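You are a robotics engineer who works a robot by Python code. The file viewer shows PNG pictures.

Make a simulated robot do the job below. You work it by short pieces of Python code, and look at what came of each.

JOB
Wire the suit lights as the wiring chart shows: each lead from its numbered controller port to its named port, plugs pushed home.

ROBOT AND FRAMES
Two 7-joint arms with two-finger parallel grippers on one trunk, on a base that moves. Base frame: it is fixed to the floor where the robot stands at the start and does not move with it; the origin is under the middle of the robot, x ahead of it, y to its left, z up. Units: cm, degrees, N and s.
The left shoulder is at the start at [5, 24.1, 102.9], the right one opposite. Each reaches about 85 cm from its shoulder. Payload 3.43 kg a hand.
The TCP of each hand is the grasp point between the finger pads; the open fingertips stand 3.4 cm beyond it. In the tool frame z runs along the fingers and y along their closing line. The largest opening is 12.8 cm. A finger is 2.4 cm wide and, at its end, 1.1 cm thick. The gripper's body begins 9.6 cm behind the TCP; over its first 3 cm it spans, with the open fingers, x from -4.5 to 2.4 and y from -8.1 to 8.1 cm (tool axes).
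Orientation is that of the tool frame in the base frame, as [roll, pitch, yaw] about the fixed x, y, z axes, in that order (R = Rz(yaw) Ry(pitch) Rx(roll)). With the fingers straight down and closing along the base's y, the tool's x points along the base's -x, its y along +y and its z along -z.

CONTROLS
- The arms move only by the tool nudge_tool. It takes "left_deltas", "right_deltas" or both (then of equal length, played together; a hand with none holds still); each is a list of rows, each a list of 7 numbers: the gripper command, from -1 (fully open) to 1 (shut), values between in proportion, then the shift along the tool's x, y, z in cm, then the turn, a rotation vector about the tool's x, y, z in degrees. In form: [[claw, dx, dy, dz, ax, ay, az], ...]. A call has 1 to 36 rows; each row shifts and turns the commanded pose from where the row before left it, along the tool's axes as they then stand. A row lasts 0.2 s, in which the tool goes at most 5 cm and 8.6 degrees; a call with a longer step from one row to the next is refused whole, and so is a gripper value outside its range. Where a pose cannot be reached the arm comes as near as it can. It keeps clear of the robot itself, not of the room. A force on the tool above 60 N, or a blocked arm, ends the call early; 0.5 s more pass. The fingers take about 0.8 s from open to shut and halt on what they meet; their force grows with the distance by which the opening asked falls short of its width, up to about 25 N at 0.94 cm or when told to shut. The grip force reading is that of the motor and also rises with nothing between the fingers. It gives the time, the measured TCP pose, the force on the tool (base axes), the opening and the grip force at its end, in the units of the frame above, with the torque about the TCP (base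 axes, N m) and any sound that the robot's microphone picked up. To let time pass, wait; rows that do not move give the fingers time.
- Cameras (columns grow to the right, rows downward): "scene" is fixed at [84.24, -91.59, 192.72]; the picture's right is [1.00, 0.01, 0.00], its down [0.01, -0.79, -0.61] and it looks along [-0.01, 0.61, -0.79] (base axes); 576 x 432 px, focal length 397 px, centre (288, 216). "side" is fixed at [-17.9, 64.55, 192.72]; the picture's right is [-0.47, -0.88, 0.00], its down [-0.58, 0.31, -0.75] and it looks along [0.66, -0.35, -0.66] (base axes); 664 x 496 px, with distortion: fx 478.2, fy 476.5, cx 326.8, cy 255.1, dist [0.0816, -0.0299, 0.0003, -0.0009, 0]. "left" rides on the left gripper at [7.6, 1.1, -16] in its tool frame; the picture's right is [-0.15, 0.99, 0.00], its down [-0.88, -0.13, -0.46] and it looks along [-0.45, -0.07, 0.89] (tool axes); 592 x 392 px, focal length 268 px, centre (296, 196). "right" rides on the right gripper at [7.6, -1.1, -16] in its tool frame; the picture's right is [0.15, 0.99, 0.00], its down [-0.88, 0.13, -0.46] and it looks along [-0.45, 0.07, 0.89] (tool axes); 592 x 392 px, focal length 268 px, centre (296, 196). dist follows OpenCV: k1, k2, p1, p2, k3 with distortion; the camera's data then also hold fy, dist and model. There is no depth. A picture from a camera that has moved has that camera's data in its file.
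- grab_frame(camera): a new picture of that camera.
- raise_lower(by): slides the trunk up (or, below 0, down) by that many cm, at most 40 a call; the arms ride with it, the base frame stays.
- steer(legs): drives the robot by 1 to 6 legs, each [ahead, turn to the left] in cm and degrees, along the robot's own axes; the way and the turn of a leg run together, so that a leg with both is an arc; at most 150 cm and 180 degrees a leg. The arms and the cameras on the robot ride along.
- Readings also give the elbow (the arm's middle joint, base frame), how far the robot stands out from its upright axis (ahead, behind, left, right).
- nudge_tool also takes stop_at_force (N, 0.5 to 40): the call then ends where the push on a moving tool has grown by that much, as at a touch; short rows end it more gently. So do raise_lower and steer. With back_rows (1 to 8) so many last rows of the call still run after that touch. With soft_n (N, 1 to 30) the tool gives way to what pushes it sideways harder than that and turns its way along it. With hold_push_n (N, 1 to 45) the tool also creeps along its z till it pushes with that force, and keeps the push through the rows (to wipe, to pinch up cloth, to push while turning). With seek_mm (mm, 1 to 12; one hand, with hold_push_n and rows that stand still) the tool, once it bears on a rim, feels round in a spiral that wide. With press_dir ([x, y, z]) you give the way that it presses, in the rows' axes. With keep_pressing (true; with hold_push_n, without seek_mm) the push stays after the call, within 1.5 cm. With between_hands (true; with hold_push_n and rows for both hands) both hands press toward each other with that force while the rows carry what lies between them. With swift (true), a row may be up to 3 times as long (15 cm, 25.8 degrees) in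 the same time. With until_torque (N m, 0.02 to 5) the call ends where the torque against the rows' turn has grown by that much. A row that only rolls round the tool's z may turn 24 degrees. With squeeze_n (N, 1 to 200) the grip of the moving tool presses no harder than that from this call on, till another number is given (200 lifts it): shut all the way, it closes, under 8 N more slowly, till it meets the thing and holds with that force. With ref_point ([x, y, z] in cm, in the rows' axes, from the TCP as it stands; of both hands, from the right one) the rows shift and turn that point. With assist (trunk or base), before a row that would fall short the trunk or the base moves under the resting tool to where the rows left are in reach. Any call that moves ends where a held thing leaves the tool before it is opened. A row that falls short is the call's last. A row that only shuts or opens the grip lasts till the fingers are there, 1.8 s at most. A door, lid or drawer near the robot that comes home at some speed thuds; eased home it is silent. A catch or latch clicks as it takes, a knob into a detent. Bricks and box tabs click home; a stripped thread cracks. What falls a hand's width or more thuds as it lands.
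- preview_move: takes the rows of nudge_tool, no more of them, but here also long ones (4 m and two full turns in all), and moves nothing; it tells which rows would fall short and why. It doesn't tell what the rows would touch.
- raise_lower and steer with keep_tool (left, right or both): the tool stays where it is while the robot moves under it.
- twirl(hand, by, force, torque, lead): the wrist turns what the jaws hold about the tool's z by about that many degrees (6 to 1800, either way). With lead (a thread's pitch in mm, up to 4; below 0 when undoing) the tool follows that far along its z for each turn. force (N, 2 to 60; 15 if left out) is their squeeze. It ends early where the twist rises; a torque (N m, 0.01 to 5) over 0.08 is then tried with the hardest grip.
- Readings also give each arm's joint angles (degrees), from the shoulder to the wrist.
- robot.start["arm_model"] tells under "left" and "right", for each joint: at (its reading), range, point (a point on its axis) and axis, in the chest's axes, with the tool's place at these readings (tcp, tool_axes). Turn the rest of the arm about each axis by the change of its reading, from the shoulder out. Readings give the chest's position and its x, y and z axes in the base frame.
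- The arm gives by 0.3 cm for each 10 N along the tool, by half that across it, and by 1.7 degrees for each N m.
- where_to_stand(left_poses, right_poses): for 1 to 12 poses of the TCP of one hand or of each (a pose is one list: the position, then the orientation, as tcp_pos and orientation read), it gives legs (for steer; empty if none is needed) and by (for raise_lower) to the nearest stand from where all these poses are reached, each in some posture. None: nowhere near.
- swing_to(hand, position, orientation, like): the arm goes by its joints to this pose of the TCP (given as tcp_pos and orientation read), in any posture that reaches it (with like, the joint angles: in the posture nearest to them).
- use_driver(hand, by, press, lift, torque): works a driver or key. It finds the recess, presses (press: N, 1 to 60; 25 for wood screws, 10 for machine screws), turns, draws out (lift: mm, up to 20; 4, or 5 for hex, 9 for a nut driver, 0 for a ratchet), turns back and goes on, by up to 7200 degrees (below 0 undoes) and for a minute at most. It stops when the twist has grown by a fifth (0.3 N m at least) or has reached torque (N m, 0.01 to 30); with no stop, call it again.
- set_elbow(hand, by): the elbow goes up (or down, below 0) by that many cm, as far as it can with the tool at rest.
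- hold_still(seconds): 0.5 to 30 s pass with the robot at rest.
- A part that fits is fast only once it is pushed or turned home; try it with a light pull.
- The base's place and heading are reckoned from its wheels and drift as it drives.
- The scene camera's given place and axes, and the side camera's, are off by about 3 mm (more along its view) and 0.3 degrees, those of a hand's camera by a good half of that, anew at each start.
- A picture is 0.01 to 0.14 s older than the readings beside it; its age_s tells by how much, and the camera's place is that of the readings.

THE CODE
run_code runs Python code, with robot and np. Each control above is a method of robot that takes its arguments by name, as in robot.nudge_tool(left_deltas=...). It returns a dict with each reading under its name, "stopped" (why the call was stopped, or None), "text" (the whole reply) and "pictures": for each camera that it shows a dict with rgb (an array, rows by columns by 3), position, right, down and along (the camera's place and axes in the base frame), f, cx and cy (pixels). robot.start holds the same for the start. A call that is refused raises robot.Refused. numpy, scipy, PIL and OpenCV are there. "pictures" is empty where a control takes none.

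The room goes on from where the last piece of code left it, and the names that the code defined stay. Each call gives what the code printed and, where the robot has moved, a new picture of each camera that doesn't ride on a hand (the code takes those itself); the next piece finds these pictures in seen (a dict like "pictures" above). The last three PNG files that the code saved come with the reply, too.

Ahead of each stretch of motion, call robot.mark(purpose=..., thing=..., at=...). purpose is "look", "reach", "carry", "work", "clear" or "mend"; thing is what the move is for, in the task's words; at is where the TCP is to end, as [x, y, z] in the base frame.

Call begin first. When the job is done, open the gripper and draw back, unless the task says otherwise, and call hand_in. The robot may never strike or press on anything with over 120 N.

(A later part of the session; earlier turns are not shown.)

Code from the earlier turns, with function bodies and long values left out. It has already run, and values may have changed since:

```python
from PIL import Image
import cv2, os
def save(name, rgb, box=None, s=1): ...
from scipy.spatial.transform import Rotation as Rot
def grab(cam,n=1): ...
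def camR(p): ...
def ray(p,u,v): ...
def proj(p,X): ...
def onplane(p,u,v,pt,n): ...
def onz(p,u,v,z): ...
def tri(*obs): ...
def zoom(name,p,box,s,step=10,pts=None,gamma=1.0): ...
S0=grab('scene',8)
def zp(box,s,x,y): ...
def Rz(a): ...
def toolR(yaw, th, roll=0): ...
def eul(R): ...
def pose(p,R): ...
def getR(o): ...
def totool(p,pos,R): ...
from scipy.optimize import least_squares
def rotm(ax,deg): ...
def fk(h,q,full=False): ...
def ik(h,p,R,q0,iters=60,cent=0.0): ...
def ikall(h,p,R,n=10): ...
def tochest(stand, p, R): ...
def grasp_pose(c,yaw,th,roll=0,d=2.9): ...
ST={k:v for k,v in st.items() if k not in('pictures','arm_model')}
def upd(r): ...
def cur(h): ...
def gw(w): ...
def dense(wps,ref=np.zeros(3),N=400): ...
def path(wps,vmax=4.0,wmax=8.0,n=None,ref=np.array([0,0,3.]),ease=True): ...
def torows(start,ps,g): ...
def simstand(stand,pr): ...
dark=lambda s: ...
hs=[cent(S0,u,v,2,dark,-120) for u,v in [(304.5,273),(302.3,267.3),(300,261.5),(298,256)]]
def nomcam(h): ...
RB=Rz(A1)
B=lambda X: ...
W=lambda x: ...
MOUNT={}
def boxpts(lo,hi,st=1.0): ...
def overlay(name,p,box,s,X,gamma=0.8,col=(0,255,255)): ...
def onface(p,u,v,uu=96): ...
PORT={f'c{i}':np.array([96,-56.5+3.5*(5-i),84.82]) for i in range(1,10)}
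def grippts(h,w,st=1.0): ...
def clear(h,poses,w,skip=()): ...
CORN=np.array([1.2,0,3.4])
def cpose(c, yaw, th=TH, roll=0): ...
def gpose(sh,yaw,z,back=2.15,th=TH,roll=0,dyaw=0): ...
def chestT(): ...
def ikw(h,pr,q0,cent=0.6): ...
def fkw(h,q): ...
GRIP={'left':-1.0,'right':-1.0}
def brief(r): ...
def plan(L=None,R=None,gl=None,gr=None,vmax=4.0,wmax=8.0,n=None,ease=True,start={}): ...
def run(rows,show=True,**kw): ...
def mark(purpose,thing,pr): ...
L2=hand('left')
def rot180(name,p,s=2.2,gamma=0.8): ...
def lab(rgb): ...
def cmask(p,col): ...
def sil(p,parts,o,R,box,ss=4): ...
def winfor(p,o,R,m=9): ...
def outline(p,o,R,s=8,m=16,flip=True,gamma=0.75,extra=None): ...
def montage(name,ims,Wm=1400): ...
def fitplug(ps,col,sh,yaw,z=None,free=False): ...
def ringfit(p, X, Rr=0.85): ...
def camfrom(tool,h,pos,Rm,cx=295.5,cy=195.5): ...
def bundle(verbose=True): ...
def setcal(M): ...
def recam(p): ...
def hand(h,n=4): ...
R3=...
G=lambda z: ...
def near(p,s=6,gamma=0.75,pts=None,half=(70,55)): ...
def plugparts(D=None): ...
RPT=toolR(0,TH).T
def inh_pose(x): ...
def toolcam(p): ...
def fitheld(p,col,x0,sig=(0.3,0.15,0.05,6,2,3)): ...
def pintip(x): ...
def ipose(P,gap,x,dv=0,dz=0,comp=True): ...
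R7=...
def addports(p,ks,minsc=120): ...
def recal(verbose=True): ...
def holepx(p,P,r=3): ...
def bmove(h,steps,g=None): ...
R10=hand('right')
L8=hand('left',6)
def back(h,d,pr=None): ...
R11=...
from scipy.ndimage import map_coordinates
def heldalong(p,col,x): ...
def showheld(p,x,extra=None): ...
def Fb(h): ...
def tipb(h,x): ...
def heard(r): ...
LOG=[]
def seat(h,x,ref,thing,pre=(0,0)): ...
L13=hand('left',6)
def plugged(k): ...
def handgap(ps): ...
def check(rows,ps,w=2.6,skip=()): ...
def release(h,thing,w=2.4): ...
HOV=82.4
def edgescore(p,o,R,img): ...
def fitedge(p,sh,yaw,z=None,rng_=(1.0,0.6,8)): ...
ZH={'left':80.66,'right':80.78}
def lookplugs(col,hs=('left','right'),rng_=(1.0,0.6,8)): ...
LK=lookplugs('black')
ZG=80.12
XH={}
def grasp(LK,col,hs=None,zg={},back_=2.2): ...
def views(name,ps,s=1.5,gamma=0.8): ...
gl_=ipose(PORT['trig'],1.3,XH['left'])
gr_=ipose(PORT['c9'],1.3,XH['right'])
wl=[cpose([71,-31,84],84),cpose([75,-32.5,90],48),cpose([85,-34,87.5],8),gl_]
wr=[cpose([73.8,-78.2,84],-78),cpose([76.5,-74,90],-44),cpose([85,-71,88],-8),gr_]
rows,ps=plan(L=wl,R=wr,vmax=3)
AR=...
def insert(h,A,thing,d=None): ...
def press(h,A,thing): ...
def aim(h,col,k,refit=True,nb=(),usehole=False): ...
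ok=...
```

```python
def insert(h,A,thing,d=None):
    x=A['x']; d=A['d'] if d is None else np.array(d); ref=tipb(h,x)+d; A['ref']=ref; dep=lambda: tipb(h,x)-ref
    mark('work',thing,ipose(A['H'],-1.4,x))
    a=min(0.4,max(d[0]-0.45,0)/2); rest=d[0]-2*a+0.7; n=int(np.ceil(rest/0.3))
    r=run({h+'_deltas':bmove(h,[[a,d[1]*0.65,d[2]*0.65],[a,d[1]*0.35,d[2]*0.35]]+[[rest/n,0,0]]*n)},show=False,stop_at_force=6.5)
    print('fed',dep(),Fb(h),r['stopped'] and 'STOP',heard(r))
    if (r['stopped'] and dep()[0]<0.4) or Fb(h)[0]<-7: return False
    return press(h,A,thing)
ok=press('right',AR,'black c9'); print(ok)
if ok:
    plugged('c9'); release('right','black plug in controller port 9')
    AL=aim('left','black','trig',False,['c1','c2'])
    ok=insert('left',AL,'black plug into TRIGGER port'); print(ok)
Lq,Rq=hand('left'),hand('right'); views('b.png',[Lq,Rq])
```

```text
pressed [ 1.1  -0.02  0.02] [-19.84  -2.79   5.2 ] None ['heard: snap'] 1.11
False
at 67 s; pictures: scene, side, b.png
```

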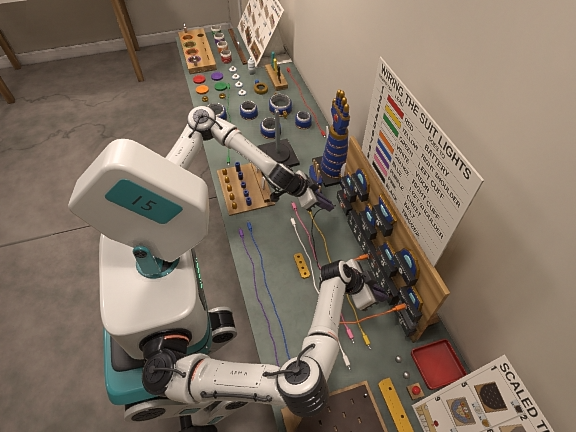

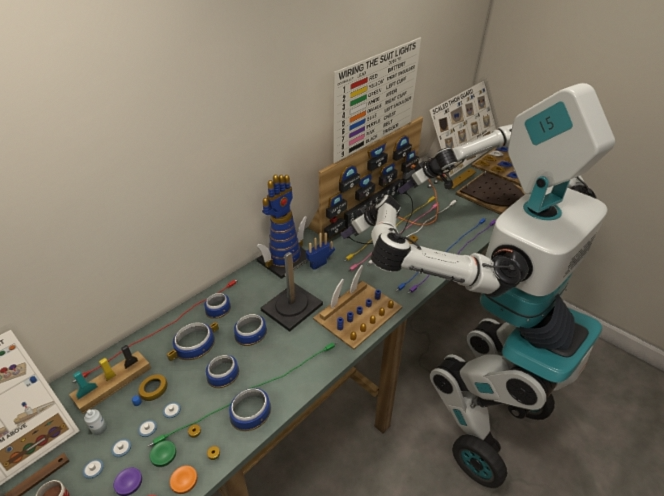

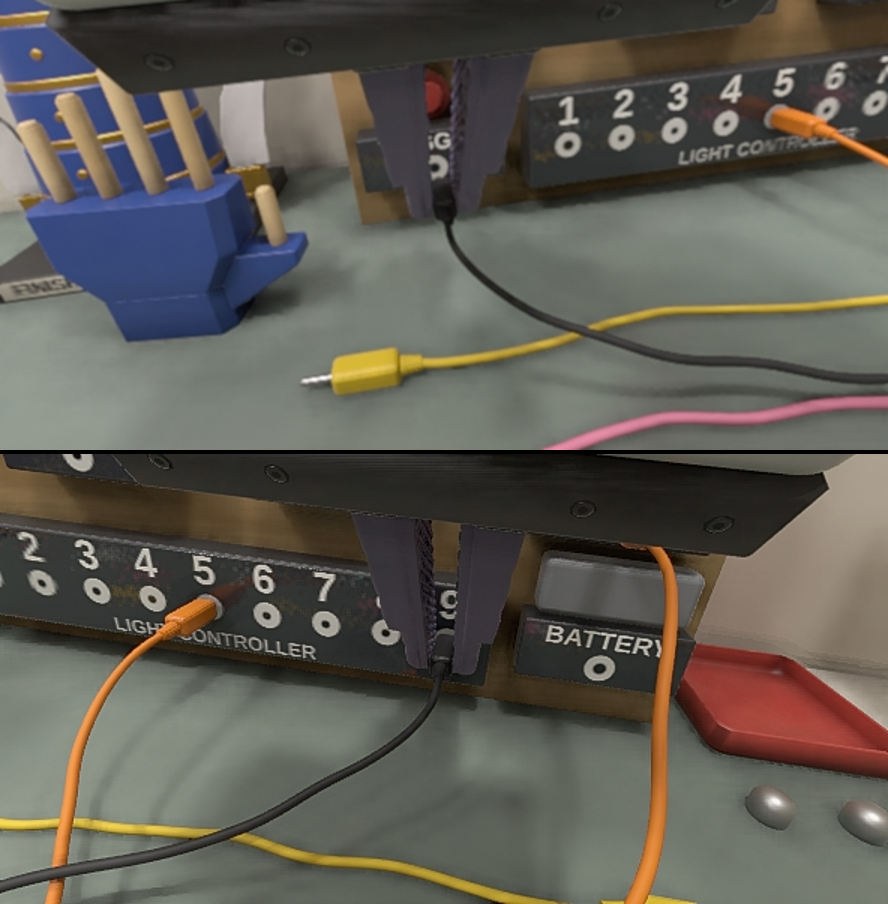

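```python
print('abs depth',tipb('right',AR['x'])-PORT['c9'],B(Rq['tool'][0]+Rq['tool'][1]@pintip(AR['x']))-PORT['c9'])
im1=showheld(Rq,AR['x'],proj(Rq,W(PORT['c9']+[0,0,0.85])))
def pull(h,A,thing):
    F=Fb(h); b=F[0]*0.05-0.15
    r=run({h+'_deltas':bmove(h,[[b/2,0,0],[b/2,0,0]]+[[0,0,0]]*2)},show=False)
    dd=tipb(h,A['x'])-A['H']; print('pulled',dd,Fb(h),heard(r)); LOG.append((thing,dd,Fb(h)))
    A['seated']=hand(h,4); A['im2']=showheld(A['seated'],A['x'])
    return dd[0]>1.1
def press(h,A,thing):
    x=A['x']; dep=lambda: tipb(h,x)-A['H']; F0=Fb(h)
    go=np.clip(1.4-dep()[0],0.7,1.05)+0.6+min(F0[0]*0.05+0.05,0); n=int(np.ceil(go/0.2))
    r=run({h+'_deltas':bmove(h,[[go/n,0,0]]*n+[[0,0,0]]*2)},show=False,stop_at_force=22)
    hd=heard(r); print('pressed',dep(),Fb(h),r['stopped'] and 'STOP',hd,ST[h+'_grip_width'])
    if not hd or dep()[0]<1.1: return False
    return pull(h,A,thing)
ok=pull('right',AR,'black c9')
if ok:
    plugged('c9'); release('right','black plug in controller port 9')
    AL=aim('left','black','trig',False,['c1','c2'])
    ok=insert('left',AL,'black plug into TRIGGER port'); print(ok)
montage('a.png',[im1,AR['im2'],AL.get('im2',AL['im'])],Wm=1800)
```

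```text
abs depth [1.12 0.02 0.09] [ 1.04 -0.06  0.07]
pulled [ 0.97 -0.03  0.02] [ 3.93 -0.5  -0.1 ] []
at 68 s; pictures: scene, side, a.png
```

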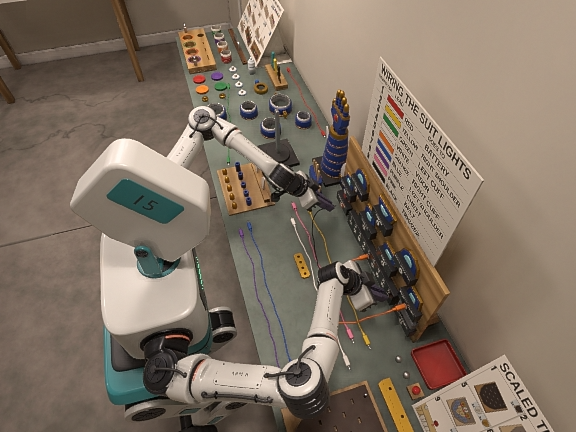

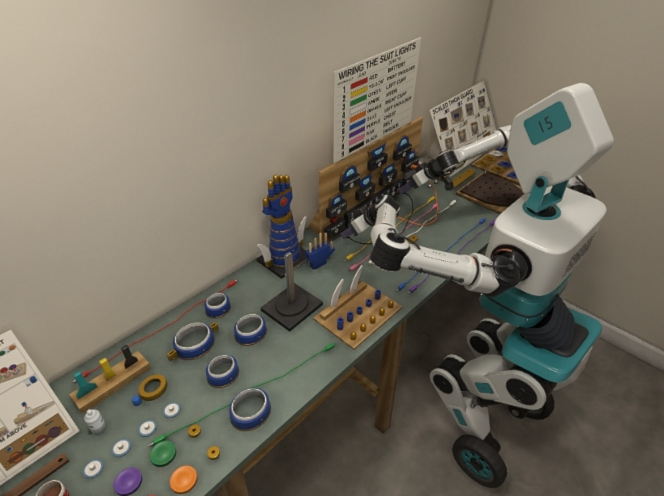

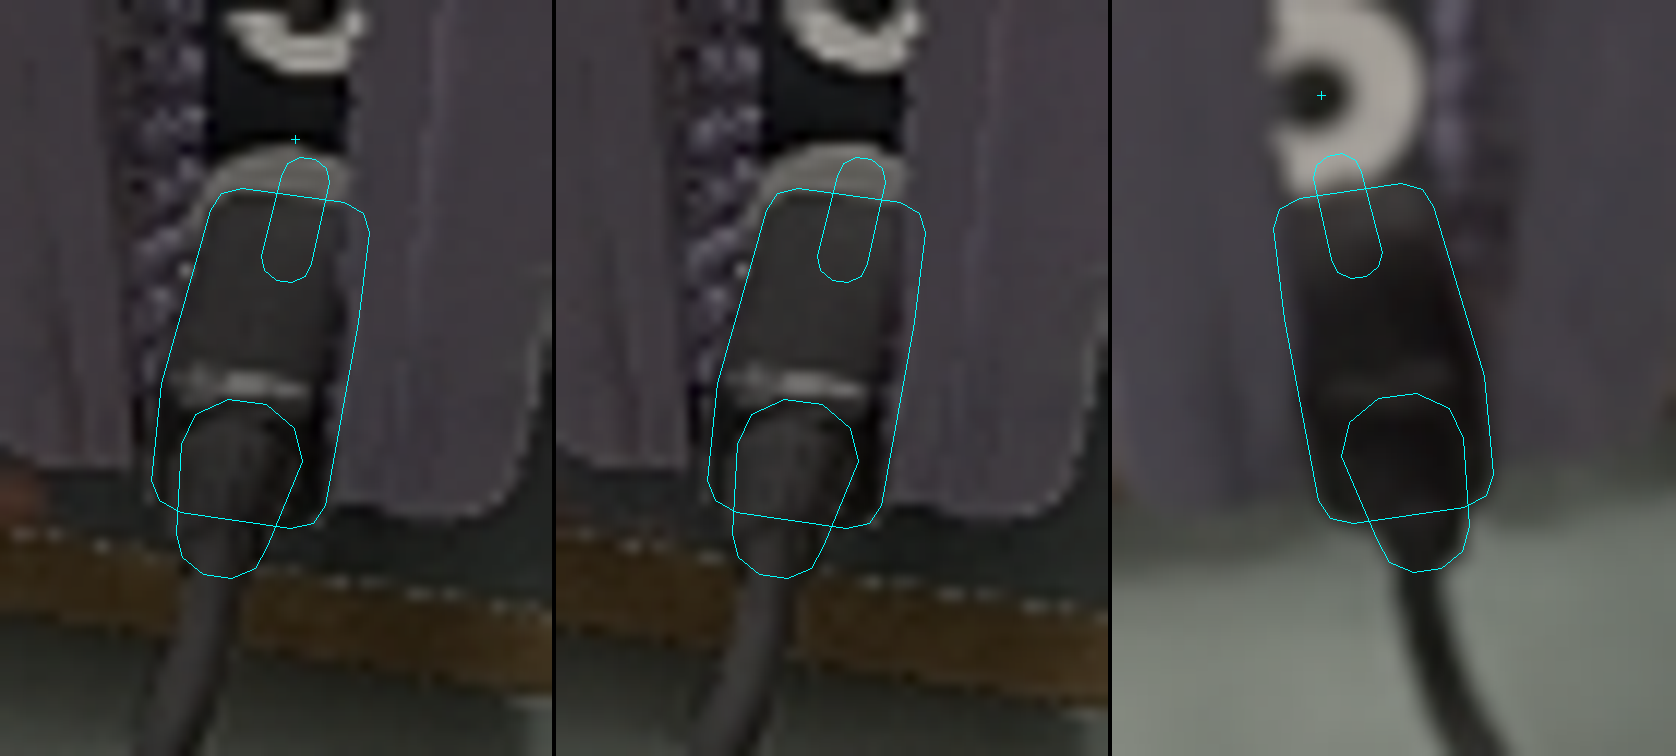

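```python
def locate(p,nb):
    obs=[(j,ringfit(p,PORT[j])) for j in nb]; obs=[(j,o[1]) for j,o in obs if o[2]>170]
    def res(x):
        R=Rot.from_rotvec(np.radians(x[3:])).as_matrix()@p['tool'][1]; c=camfrom((p['tool'][0]+RB@x[:3],R),p['h'],MOUNT[p['h']]['pos'],MOUNT[p['h']]['R'])
        return np.r_[np.concatenate([(proj(c,W(PORT[j]))[0]-uv)/0.15 for j,uv in obs]),x[:3]/0.12,x[3:]/0.1]
    o=least_squares(res,np.zeros(6)); x=o.x
    return (p['tool'][0]+RB@x[:3],Rot.from_rotvec(np.radians(x[3:])).as_matrix()@p['tool'][1]),x,len(obs)
def gapcheck(p,k,nb,col):
    t,x,n=locate(p,nb); rel=RPT.T@(t[1].T@(W(PORT[k])-t[0])-CORN)
    e=heldalong(p,col,[2.1,rel[1],rel[2],0,0,0]); print(k,'n',n,'corr',x,'hole in plug frame',rel,'edge along',round(e[0],2),'gap',round(rel[0]-e[0],2))
gapcheck(R10,'Rcuff',['c5','c6','c7','c8','c9','belt','batt'],'orange')
gapcheck(L13,'c5',['c1','c2','c3','c7','c8','c9'],'orange')
gapcheck(Rq,'c9',['c2','c3','c4','c6','c7','batt'],'black')
gapcheck(AR['seated'],'c9',['c2','c3','c4','c6','c7','batt'],'black')
ims=[]
for p in (R10,AR['seated'],R7,AR['p']): ims.append(near(p,14,half=(16,26),gamma=0.6))
montage('a.png',ims,Wm=1900)
```

```text
Rcuff n 7 corr [-0.02 -0.05  0.03 -0.01 -0.01  0.  ] hole in plug frame [ 2.31 -0.01  0.51] edge along 2.23 gap 0.09
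c5 n 6 corr [-0.04 -0.08  0.03 -0.02 -0.   -0.02] hole in plug frame [ 2.11 -0.03  0.68] edge along 2.12 gap -0.02
c9 n 6 corr [ 0.06  0.06  0.01 -0.   -0.    0.02] hole in plug frame [ 2.42 -0.02  0.56] edge along 3.11 gap -0.69
c9 n 6 corr [ 0.04 -0.11  0.02 -0.03 -0.01  0.02] hole in plug frame [ 2.45 -0.02  0.56] edge along 2.13 gap 0.32
at 68 s; pictures: a.png
```

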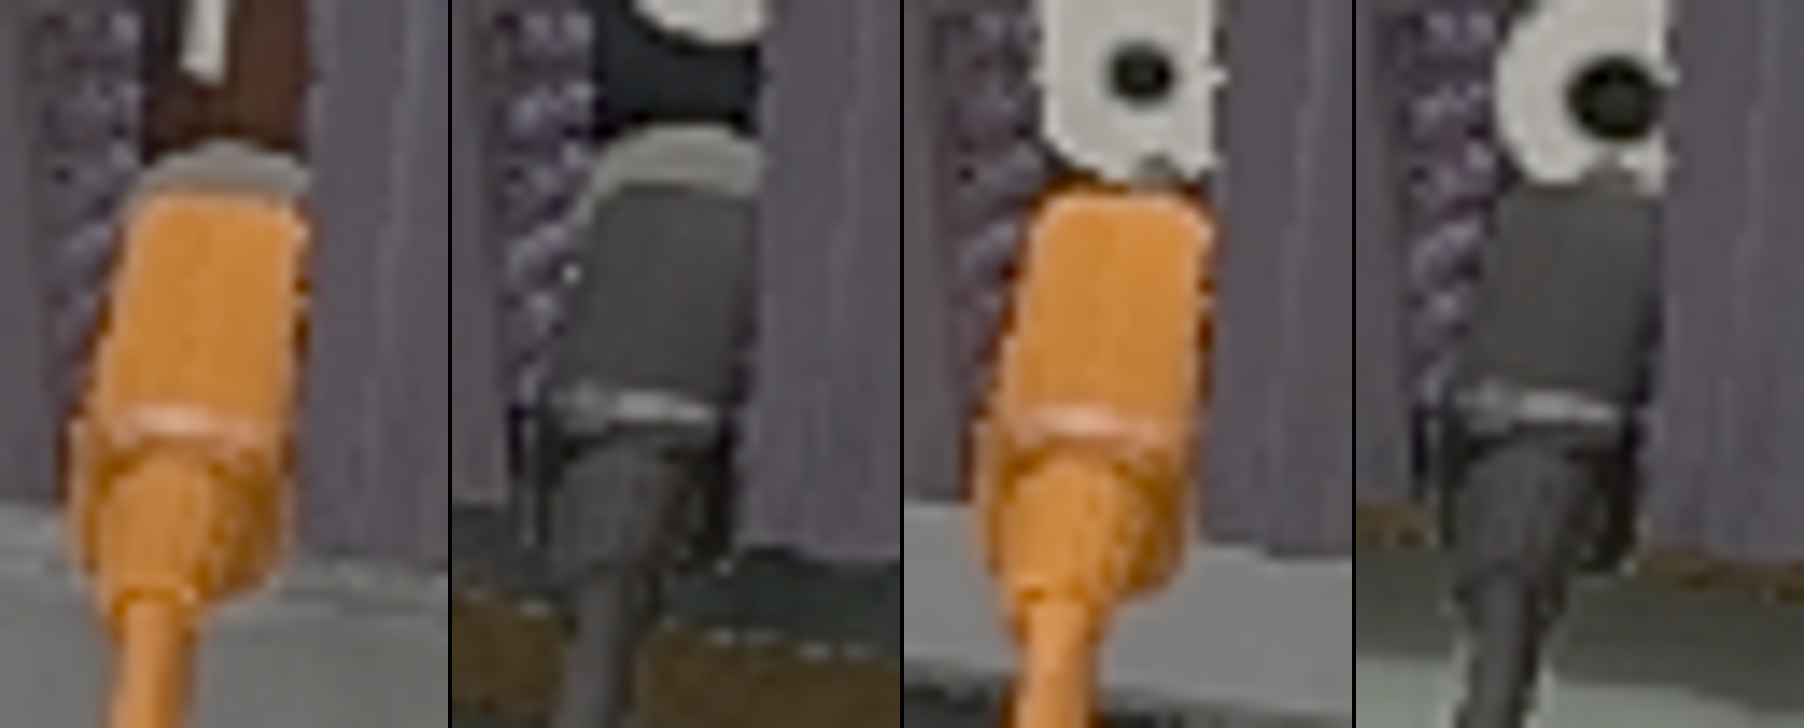

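```python
ZH={'left':80.66,'right':80.68}
def pull(h,A,thing):
    F=Fb(h); b=F[0]*0.05-0.14
    r=run({h+'_deltas':bmove(h,[[b/2,0,0],[b/2,0,0]]+[[0,0,0]]*2)},show=False)
    dd=tipb(h,A['x'])-A['H']; print('pulled',dd,Fb(h),heard(r)); LOG.append((thing,dd,Fb(h)))
    A['seated']=hand(h,4); A['im2']=showheld(A['seated'],A['x'])
    return dd[0]>0.95 and not heard(r)
def press(h,A,thing):
    x=A['x']; dep=lambda: tipb(h,x)-A['H']; F0=Fb(h)
    go=np.clip(1.35-dep()[0],0.65,1.0)+0.6+min(F0[0]*0.05+0.05,0); n=int(np.ceil(go/0.2))
    r=run({h+'_deltas':bmove(h,[[go/n,0,0]]*n+[[0,0,0]]*2)},show=False,stop_at_force=22)
    hd=heard(r); print('pressed',dep(),Fb(h),r['stopped'] and 'STOP',hd,ST[h+'_grip_width'])
    if not hd or dep()[0]<1.0: return False
    return pull(h,A,thing)
plugged('c9'); release('right','black plug in controller port 9')
AL=aim('left','black','trig',False,['c1','c2'])
ok=insert('left',AL,'black plug into TRIGGER port'); print(ok)
montage('a.png',[AL['im'],AL.get('im2',AL['im'])],Wm=1800)
Lq,Rq=hand('left'),hand('right'); views('b.png',[Lq,Rq])
```

```text
left trig held [ 2.18 -0.02  0.66] -> [ 2.27 -0.02  0.66] hole-port [ 0.   -0.   -0.02] score 67
    c1 [ 0.    0.09 -0.01] 214    c2 [ 0.    0.1  -0.01] 199
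  d [1.31 0.06 0.02]
fed [ 0.61  0.02 -0.06] [-3.23  0.07 -0.3 ] None []
pressed [ 1.35 -0.03 -0.07] [-12.77   1.38   1.5 ] None ['heard: snap'] 1.1
pulled [ 1.44  0.   -0.01] [ 5.13 -0.35 -0.8 ] []
True
at 74 s; pictures: scene, side, a.png, b.png
```

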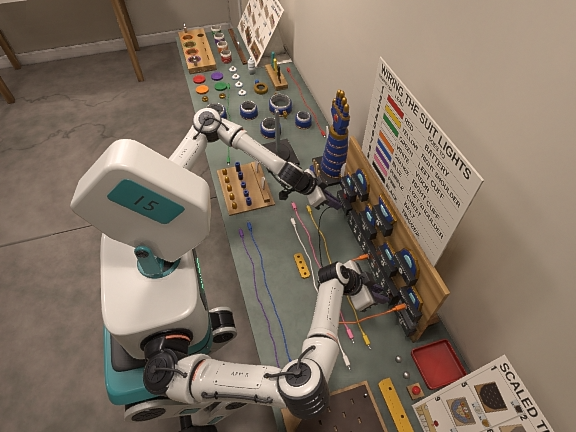

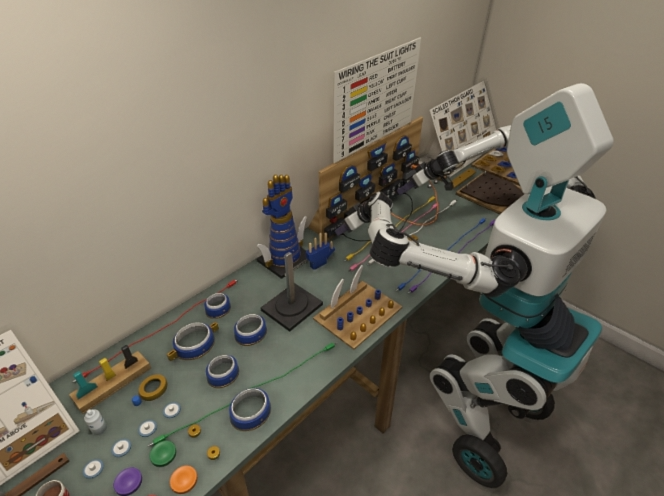

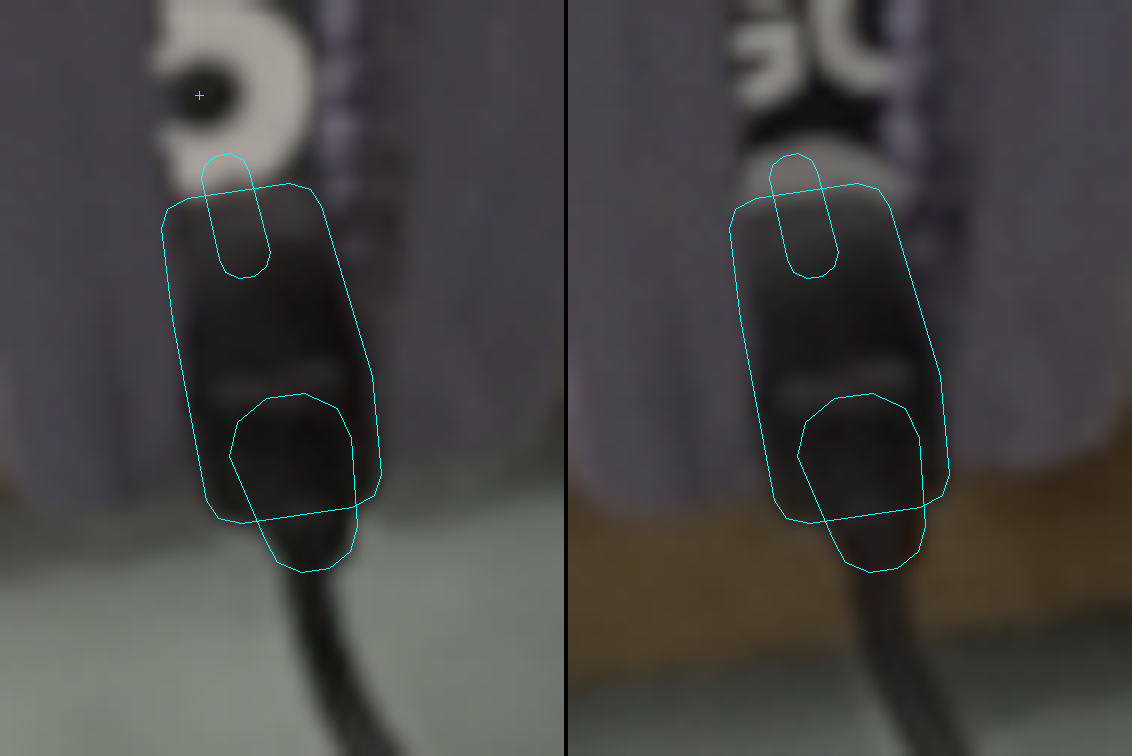

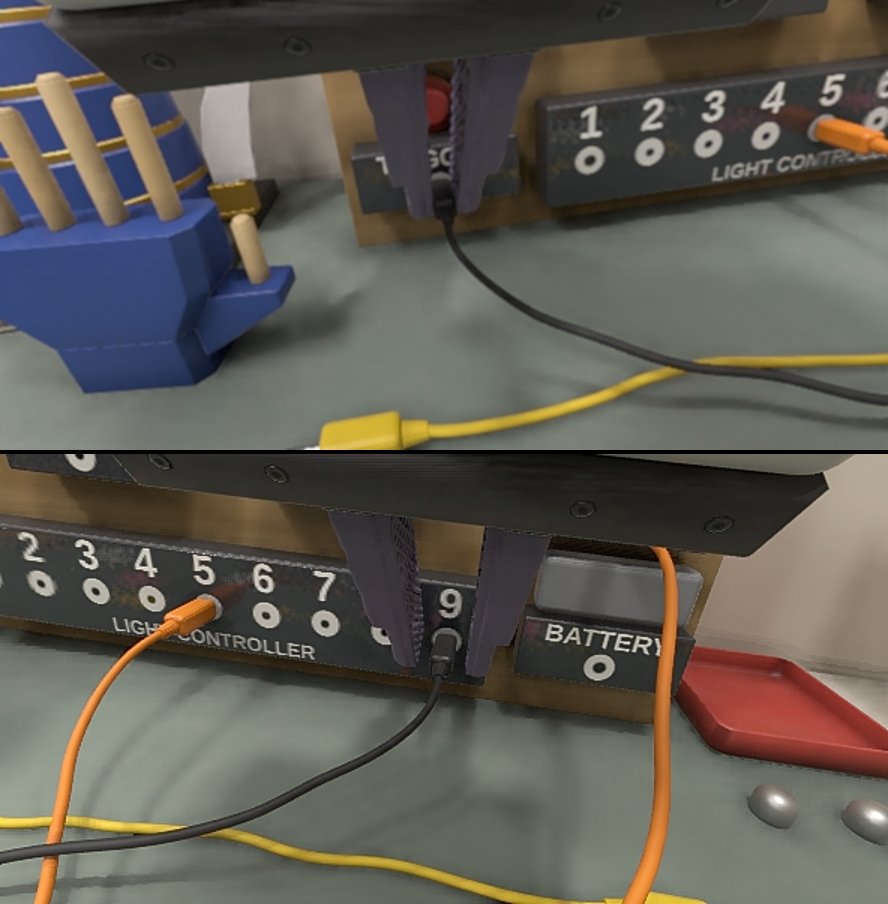

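```python
plugged('trig')
S3=grab('scene',4)
# scene camera shifted into the robot's drifted frame, from the port rings
def shiftcam(p,t,yaw=0):
    q=dict(p); Rr=Rz(yaw); c=W([90,-56,0]); q['position']=Rr@(np.array(p['position'])-c)+c+t
    for k in('right','down','along'): q[k]=Rr@np.array(p[k])
    return q
so_=[('Lcuff',(148,355)),('chest',(266,577)),('belt',(380,800)),('Rcuff',(511,1055)),('batt',(487,1147)),('trig',(131,440)),('c1',(186,550)),('c9',(410,985)),('Rsh',(484,845))]
obsS=[(PORT[k],zp((320,130),6,*a)) for k,a in so_]+[(np.array([76.26,-54.42+2.207*i,80.66]),hs[i]) for i in range(4)]
o=least_squares(lambda x:np.r_[np.concatenate([proj(shiftcam(S0,x[:3],x[3]),W(X))[0]-uv for X,uv in obsS]),x[2]*2],np.zeros(4)); SH=o.x; print(SH,np.abs(o.fun).max())
def scene(n=3): return shiftcam(grab('scene',n),SH[:3],SH[3])
S3=shiftcam(S3,SH[:3],SH[3])
def trace(pa,pbs,col,rows_,zr=(80.2,104)):
    ma=cmask(pa,col); out=[]
    for v in rows_:
        xs=np.where(ma[v]>0.6)[0]
        for grp in np.split(xs,np.where(np.diff(xs)>1)[0]+1):
            if len(grp)<2: continue
            o,d=ray(pa,grp.mean(),v); X=o+np.outer(np.arange(4,45,0.1),d); Xb=B(X); okk=(Xb[:,2]>zr[0])&(Xb[:,2]<zr[1])&(Xb[:,0]<96)
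            if not okk.any(): continue
            sc=1
            for pb in pbs:
                uv=proj(pb,X[okk]); sc=sc*map_coordinates(cv2.GaussianBlur(cmask(pb,col),(0,0),0.8),[uv[:,1],uv[:,0]],order=1)
            if sc.max()>0.15: out.append(Xb[okk][np.argmax(sc)])
    return np.array(out)
print(trace(Rq,[R11],'orange',range(0,240,16)))
zoom('a.png',S3,(260,170,440,400),5,20)
for k in ('Lsh','visor'):
    a={'Lsh':(215,343),'visor':(350,553)}[k]; print(k,onface(shiftcam(S0,SH[:3],SH[3]),*zp((320,130),6,*a),96.3))
```

```text
[ 0.55 -0.41 -0.8  -0.4 ] 1.7586456406155264
[[ 81.9  -75.58  87.06]
 [ 82.26 -75.84  87.32]
 [ 82.57 -76.03  87.68]
 [ 83.   -76.25  87.91]
 [ 83.4  -76.36  88.21]
 [ 83.86 -76.5   88.48]
 [ 80.62 -76.56  92.21]
 [ 84.27 -76.55  88.84]
 [ 94.86 -89.7   83.3 ]
 [ 84.83 -76.67  89.11]
 [ 93.62 -86.82  85.2 ]
 [ 85.39 -76.76  89.44]
 [ 82.96 -76.82  91.78]
 [ 85.94 -76.91  89.85]
 [ 82.67 -76.9   92.46]
 [ 83.51 -76.95  91.99]
 [ 84.51 -77.02  91.42]
 [ 86.64 -77.13  90.22]
 [ 87.41 -77.39  90.63]
 [ 88.1  -77.58  91.14]
 [ 89.24 -77.91  91.56]
 [ 90.39 -78.14  92.07]]
Lsh [ 96.3  -41.35 101.24]
visor [ 96.3  -56.74 102.9 ]
at 74 s; pictures: a.png
```

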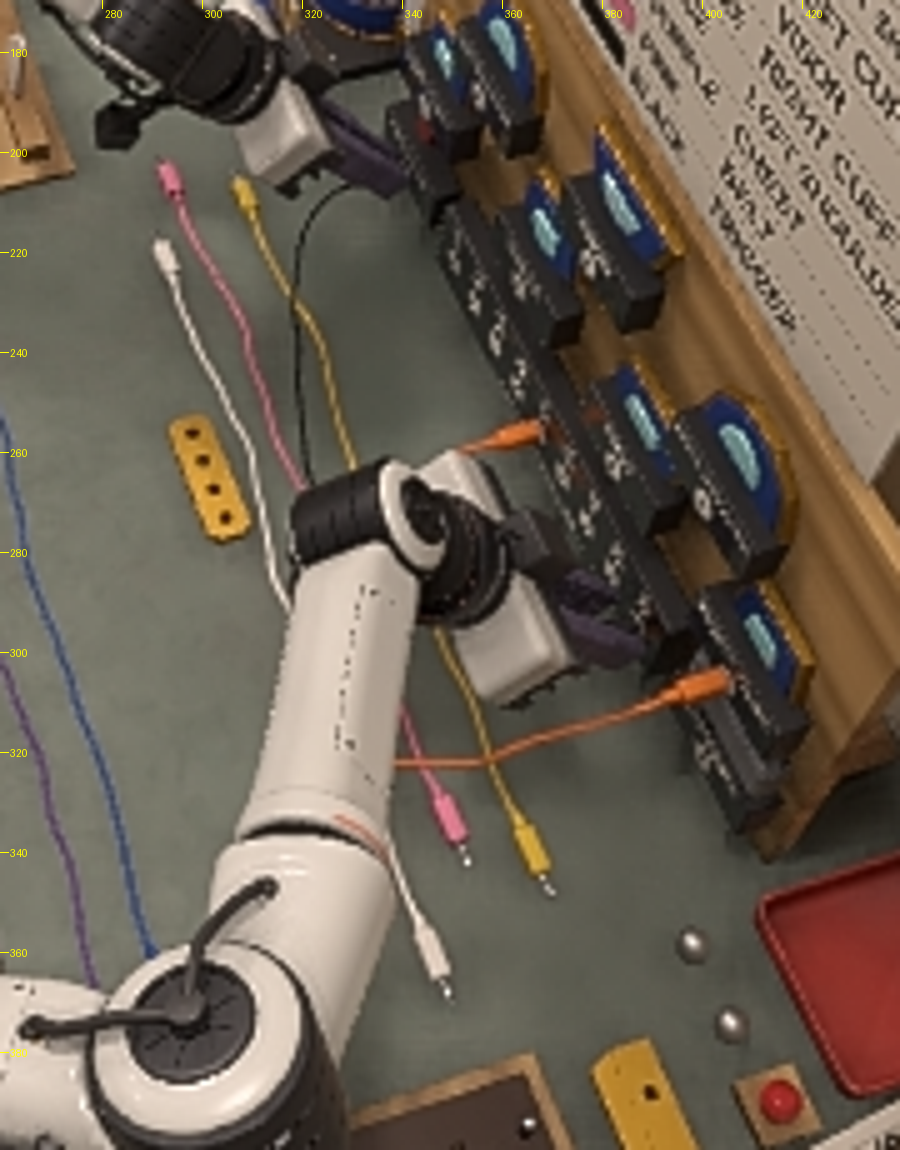

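```python
PORT['Lsh']=np.array([96.33,-41.6,100.76]); PORT['visor']=np.array([96.29,-56.62,102.7])
def plan2(L,R,gl=None,gr=None,dl=0,dr=0,vmax=4.0,wmax=8.0):
    wp={'left':L,'right':R}; gg={'left':gl,'right':gr}; dd={'left':dl,'right':dr}; ps={}
    for h in wp: ps[h]=[cur(h)]*dd[h]+(path([cur(h)]+list(wp[h]),vmax,wmax) if wp[h] else [])
    m=max(len(v) for v in ps.values())
    for h in ps: ps[h]=ps[h]+[ps[h][-1] if ps[h] else cur(h)]*(m-len(ps[h]))
    return {h+'_deltas':torows(cur(h),ps[h],GRIP[h] if gg[h] is None else gg[h]) for h in ps},ps
for p,sh,yw in ((recam(R3),[86,-81.3],-89),(recam(R11),[86,-81.3],-89),(Rq,[86,-81.3],-89),(recam(L8),[86,-28.8],88.5),(AL['p'],[86,-28.8],88.5)):
    print(fitedge(p,sh,yw))
release('left','black plug in TRIGGER port')
EST={'left':(np.array([86.0,-28.7,80.7]),88.5),'right':(np.array([86.0,-81.25,80.7]),-89)}
hl_=gpose(*EST['left'],HOV); hr_=back('right',3,gpose(*EST['right'],ZG))
wl=[back('left',4),cpose([88,-32.5,87.5],40),cpose([86.2,-31,84.5],80),hl_]
wr=[back('right',4),cpose([88.5,-71.5,88.3],-42),cpose([86.2,-73.5,87],-82),hr_]
for dl in (0,2,4):
    rows,ps=plan2(wl,wr,gw(2.6),gw(2.6),dl=dl); print(dl,handgap(ps))
    if handgap(ps)[0]>2.8: break
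okk=check(rows,ps,skip=('plug_c9','plug_trig')); print(clear('left',ps['left'][dl+3:],2.6),clear('right',ps['right'][3:],2.6))
```

```text
(array([ 85.9 , -81.42,  80.68]), np.float64(-89.94483143743683), np.float64(13.373667270454753))
(array([ 86.02, -81.53,  80.68]), np.float64(-89.83676595021848), np.float64(12.747645841390852))
(array([ 86.01, -81.1 ,  80.68]), np.float64(-90.48683796321481), np.float64(7.0712889641124725))
(array([ 86.1 , -28.48,  80.66]), np.float64(89.2665915266196), np.float64(12.1818039563364))
(array([ 86.13, -28.53,  80.66]), np.float64(89.34250952558081), np.float64(11.123609161826412))
0 (np.float64(0.4), 10)
2 (np.float64(0.7), 12)
4 (np.float64(3.1), 12)
left 18 rows; clear ((0.53, 'trig', 3), 82.4)
right 18 rows; clear ((1.5, 'ctl', 0), 82.42)
hand gap (np.float64(3.1), 12)
every row is in reach
((3.39, 'plug_trig', 0), 82.4) ((3.49, 'plug_c9', 0), 82.42)
at 75 s; pictures: scene, side
```

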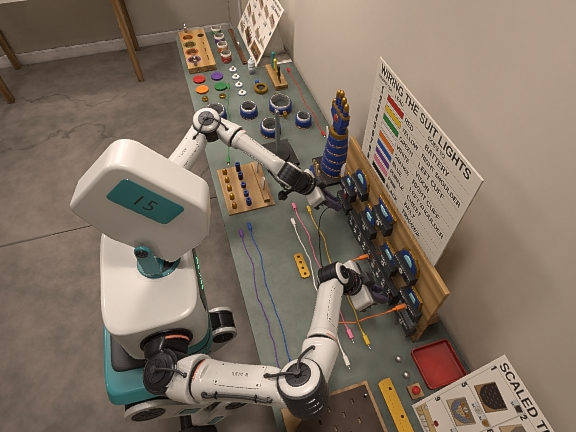

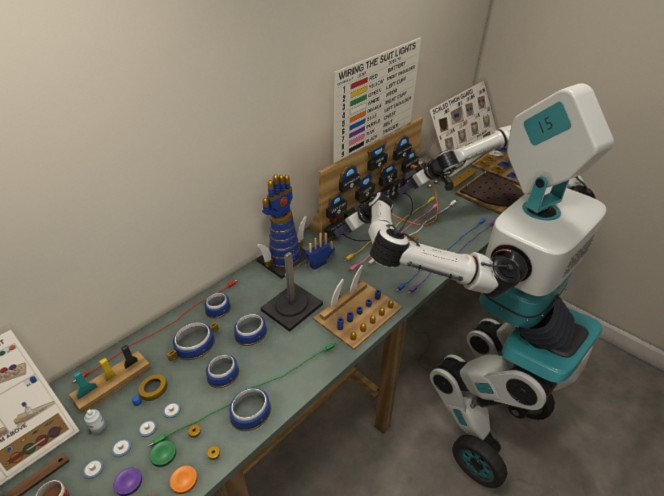

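```python
mark('reach','yellow lead, both plugs',hr_); run(rows)
EST={'left':(np.array([86.1,-28.5,80.7]),89.3),'right':(np.array([86.0,-81.4,80.7]),-90)}
LK=lookplugs('yellow'); views('b.png',[LK['left'][2],LK['right'][2]])
```

```text
t=79.0 stopped=None
 l: corner [ 85.97 -30.94  82.6 ] yaw 88.6 pitch -0.3 F [ 0.23 -0.6  -0.3 ] w 2.58 gf 0.1 q [ 109   14 -120   70  -90  104  -43]
 r: corner [ 85.91 -77.31  82.56] yaw -88.6 pitch 0.0 F [-0.25 -0.13 -0.7 ] w 2.62 gf 0.1 q [ 108    5 -119   64  -87  105  -42] 
 chest [ 30.73 -56.58 102.75] ["left joints allow a turn about the tool's z of: [130.0, -210.0]", "right joints allow a turn about the tool's z of: [210.0, -130.0]"]
left prior (array([ 86.1, -28.5,  80.7]), 89.3) fit [ 86.01 -28.41  80.66] 89.9 score 11.2 edge 0.03
right prior (array([ 86. , -81.4,  80.7]), -90) fit [ 85.99 -81.57  80.68] -90.0 score 12.4 edge -0.0
at 79 s; pictures: scene, side, a.png, b.png
```

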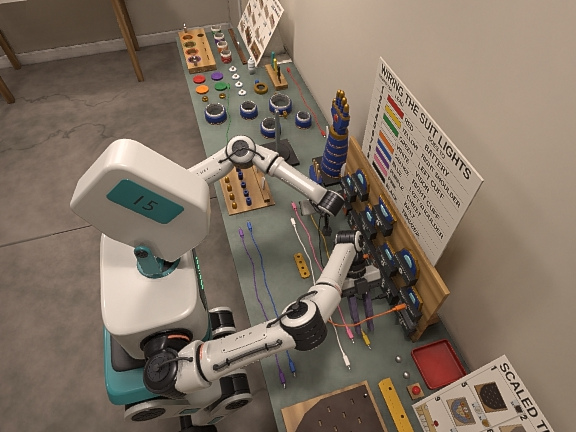

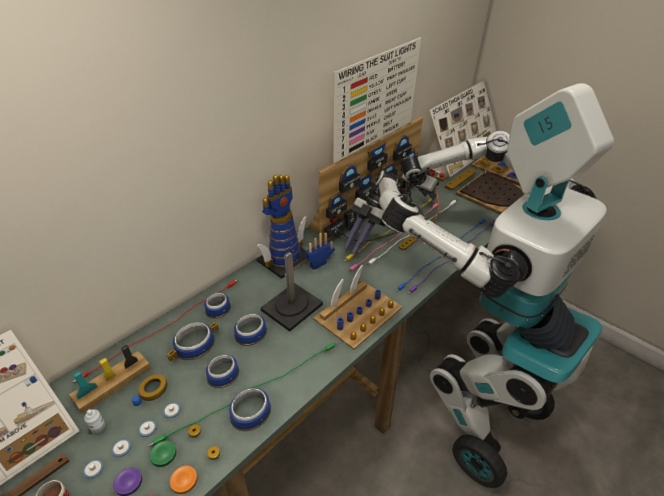

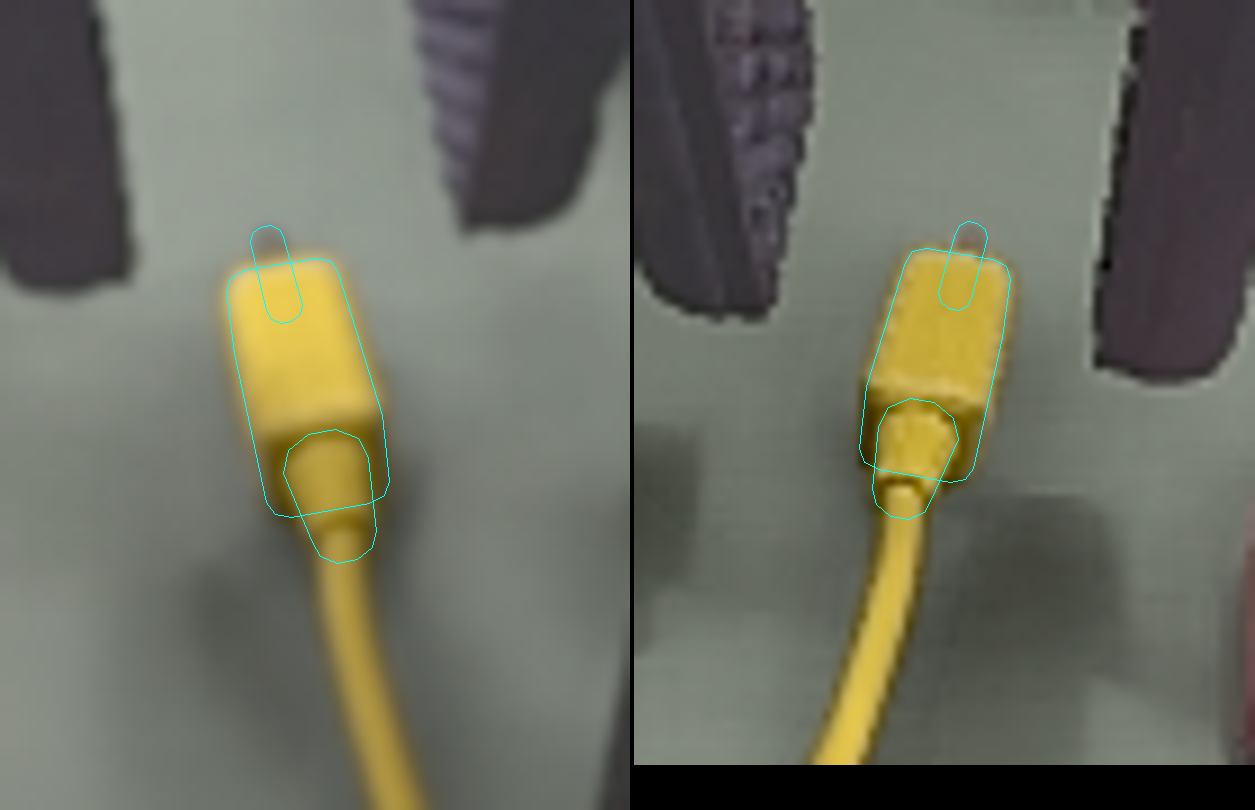

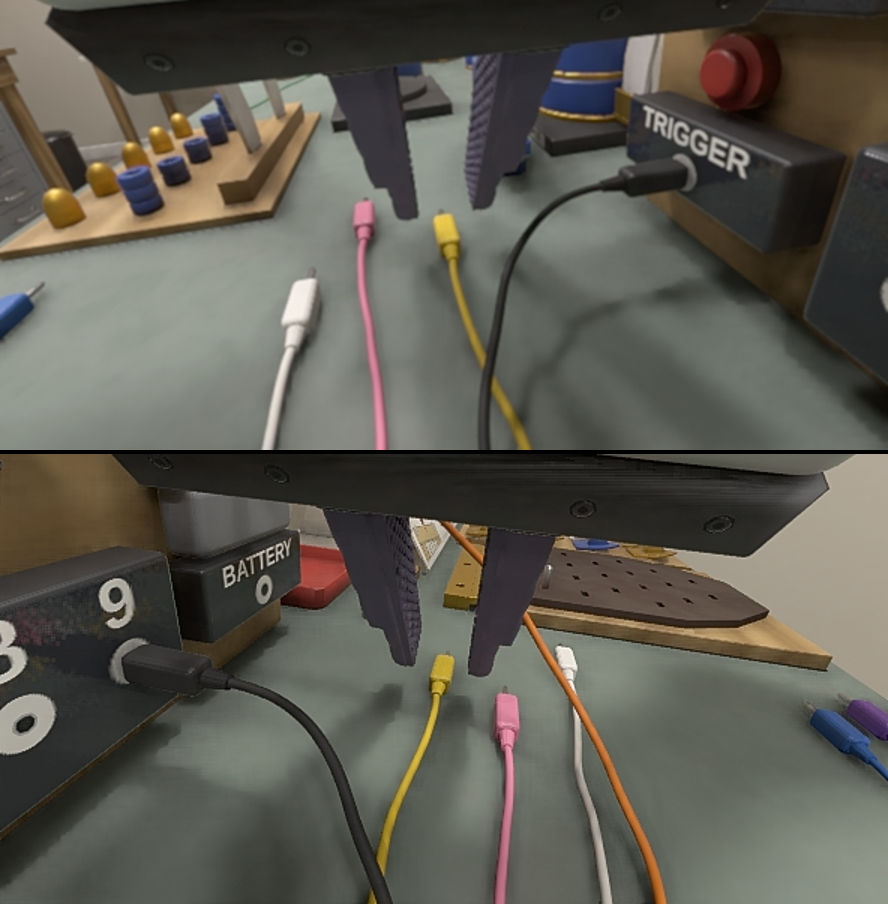

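```python
def grasp(LK,col,hs=None,zg={},back_=2.2,axial=()):
    hs=hs or list(LK); rows={}
    for h in hs:
        s,y,p=LK[h]; z=zg.get(h,ZG); g=gpose(s,y,z,back=back_); t0=p['tool']
        z0=B(t0[0]+t0[1]@CORN)[2]
        mid=back(h,1.5,g) if h in axial else gpose(s,y,min(81.6,z0-0.3),back=back_)
        ps=path([t0,mid,g],vmax=0.6,wmax=3,n=6); rows[h]=torows(t0,ps,GRIP[h])
    n=max(len(v) for v in rows.values())
    rows={h+'_deltas':v+[[GRIP[h]]+[0]*6]*(n-len(v)) for h,v in rows.items()}
    mark('reach',col+' lead, plugs',g)
    r=run(rows,show=False,stop_at_force=4)
    if r['stopped']: print('STOP',r['stopped'])
    zs={h:B(cur(h)[0]+cur(h)[1]@CORN)[2] for h in hs}
    if any(abs(zs[h]-zg.get(h,ZG))>0.33 for h in hs): brief(r); return False
    r=run({h+'_deltas':[[1]+[0]*6] for h in hs}); ims=[]
    for h in hs:
        p=hand(h,6); zc=B(p['tool'][0]+p['tool'][1]@CORN)[2]; zc=(zc+zg.get(h,ZG))/2; x=np.array([back_,-0.02,ZH[h]-zc,0,0,0])
        try: x=heldalong(p,col,x)
        except Exception as e: print('edge failed')
        e=x[0]-back_; x[0]-=e*0.4; x[2]+=e*0.4*0.445   # share the misfit between depth in the grip and height
        XH[h]=x; print(h,x,'misfit',round(e,2)); ims.append(showheld(p,x))
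    montage('a.png',ims); return True
ok=grasp(LK,'yellow',axial=('right',))
if ok:
    gl_=ipose(PORT['c2'],1.3,XH['left']); gr_=ipose(PORT['Rsh'],1.3,XH['right'])
    wl=[cpose([84,-29.5,82.8],66),cpose([77,-33,87],42),cpose([77,-42,89],20),cpose([85,-46,87.5],3),gl_]
    wr=[back('right',4),cpose([85,-73.5,88],-72),cpose([77,-72,93],-40),cpose([83,-71.6,99],-5),gr_]
    for dr in (0,1,2,3):
        rows,ps=plan2(wl,wr,dr=dr,vmax=3); print(dr,handgap(ps))
        if handgap(ps)[0]>2.8: break
    print([round(float(np.linalg.norm((a[0]+a[1]@CORN)-(b[0]+b[1]@CORN))),1) for a,b in zip(ps['left'],ps['right'])])
    okk=check(rows,ps,1.1)
```

```text
t=82.1 stopped=None
 l: corner [ 85.94 -30.7   80.11] yaw 89.7 pitch -0.1 F [-0.25 -0.13 -0.2 ] w 1.08 gf 25.5 q [ 106   14 -120   70  -91  102  -40]
 r: corner [ 86.04 -79.17  80.06] yaw -90.1 pitch 0.1 F [ 0.26 -0.5   0.  ] w 1.12 gf 25.3 q [ 106    8 -121   65  -88  103  -40] 
 chest [ 30.73 -56.58 102.75] ["left joints allow a turn about the tool's z of: [130.0, -210.0]", "right joints allow a turn about the tool's z of: [210.0, -130.0]"]
left [ 2.28 -0.02  0.58  0.    0.    0.  ] misfit 0.14
right [ 2.24 -0.02  0.59  0.    0.    0.  ] misfit 0.07
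0 (np.float64(4.3), 1)
[48.1, 47.1, 45.8, 44.7, 43.5, 42.1, 40.3, 37.8, 34.8, 31.9, 29.5, 28.4, 28.1, 28.3, 29.0, 29.6, 29.9]
left 17 rows; clear ((3.08, 'ctl', 16), 80.38)
right 17 rows; clear ((3.08, 'Rsh', 16), 80.92)
hand gap (np.float64(4.3), 1)
every row is in reach
at 82 s; pictures: scene, side, a.png
```

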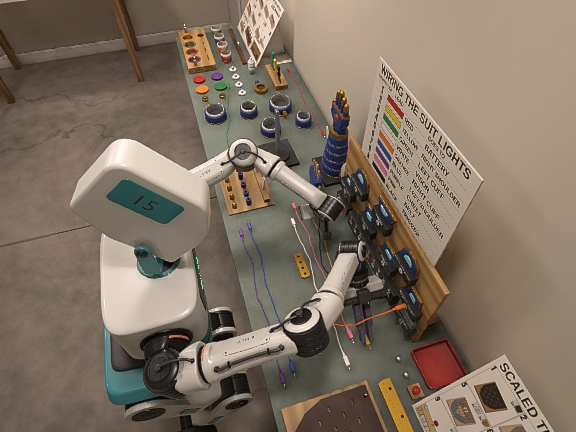

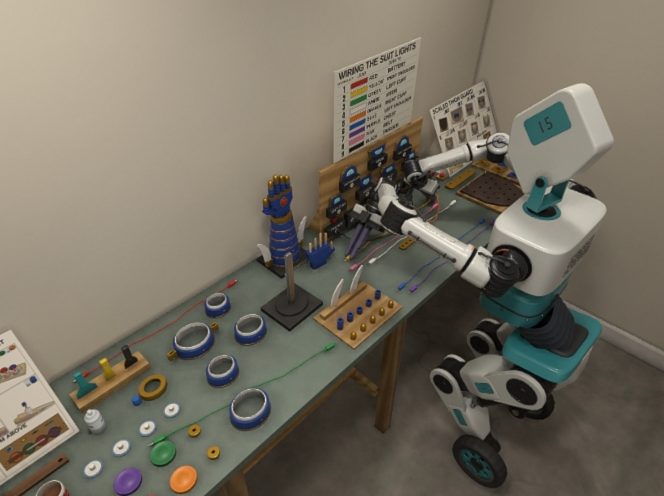

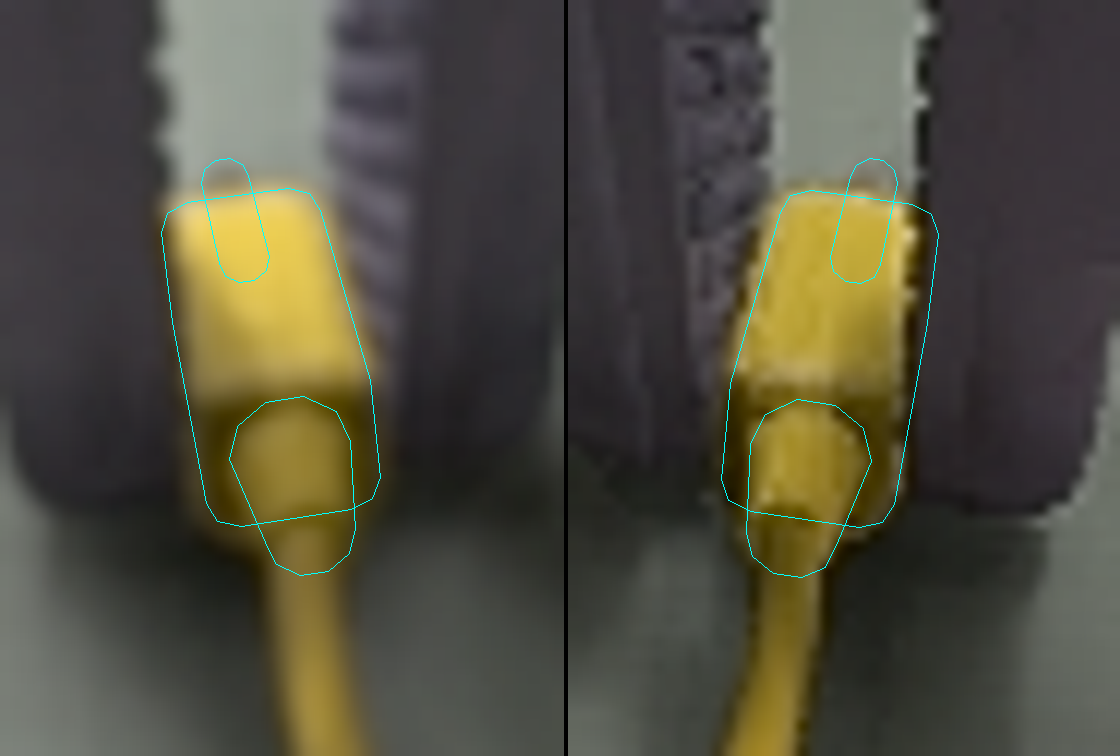

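```python
mark('carry','yellow lead to port 2 and RIGHT SHOULDER',gl_); run(rows)
AL=aim('left','yellow','c2',True,['c4','c6','c7','c8']); AR=aim('right','yellow','Rsh',True,['belt','chest'])
montage('a.png',[AL['im'],AR['im']]); views('b.png',[AL['p'],AR['p']])
```

```text
t=86.0 stopped=None
 l: corner [ 91.45 -45.92  84.56] yaw 0.3 pitch -0.3 F [-0.66 -0.11  0.7 ] w 1.08 gf 24.6 q [ 114   27 -114  101 -112   64  -97]
 r: corner [ 91.29 -71.47 100.34] yaw -0.3 pitch -0.1 F [ 0.34  0.42 -0.3 ] w 1.12 gf 25.5 q [ 124   33 -101   94  -96   76 -118] 
 chest [ 30.71 -56.57 102.73] ["left joints allow a turn about the tool's z of: [80.0, -310.0]", "right joints allow a turn about the tool's z of: [290.0, -50.0]"]
left c2 held [ 2.28 -0.02  0.58] -> [ 2.31 -0.02  0.58] hole-port [0.   0.11 0.  ] score 73
    c4 [0.   0.12 0.01] 204    c6 [0.   0.11 0.  ] 205    c7 [0.   0.11 0.  ] 206    c8 [ 0.    0.09 -0.  ] 201
  d [ 1.19 -0.07 -0.04]
right Rsh held [ 2.24 -0.02  0.59] -> [ 2.24 -0.02  0.59] hole-port [ 0.    0.08 -0.02] score 121
    belt [ 0.    0.07 -0.03] 258    chest [ 0.    0.09 -0.03] 267
  d [ 1.37  0.17 -0.09]
at 86 s; pictures: scene, side, a.png, b.png
```

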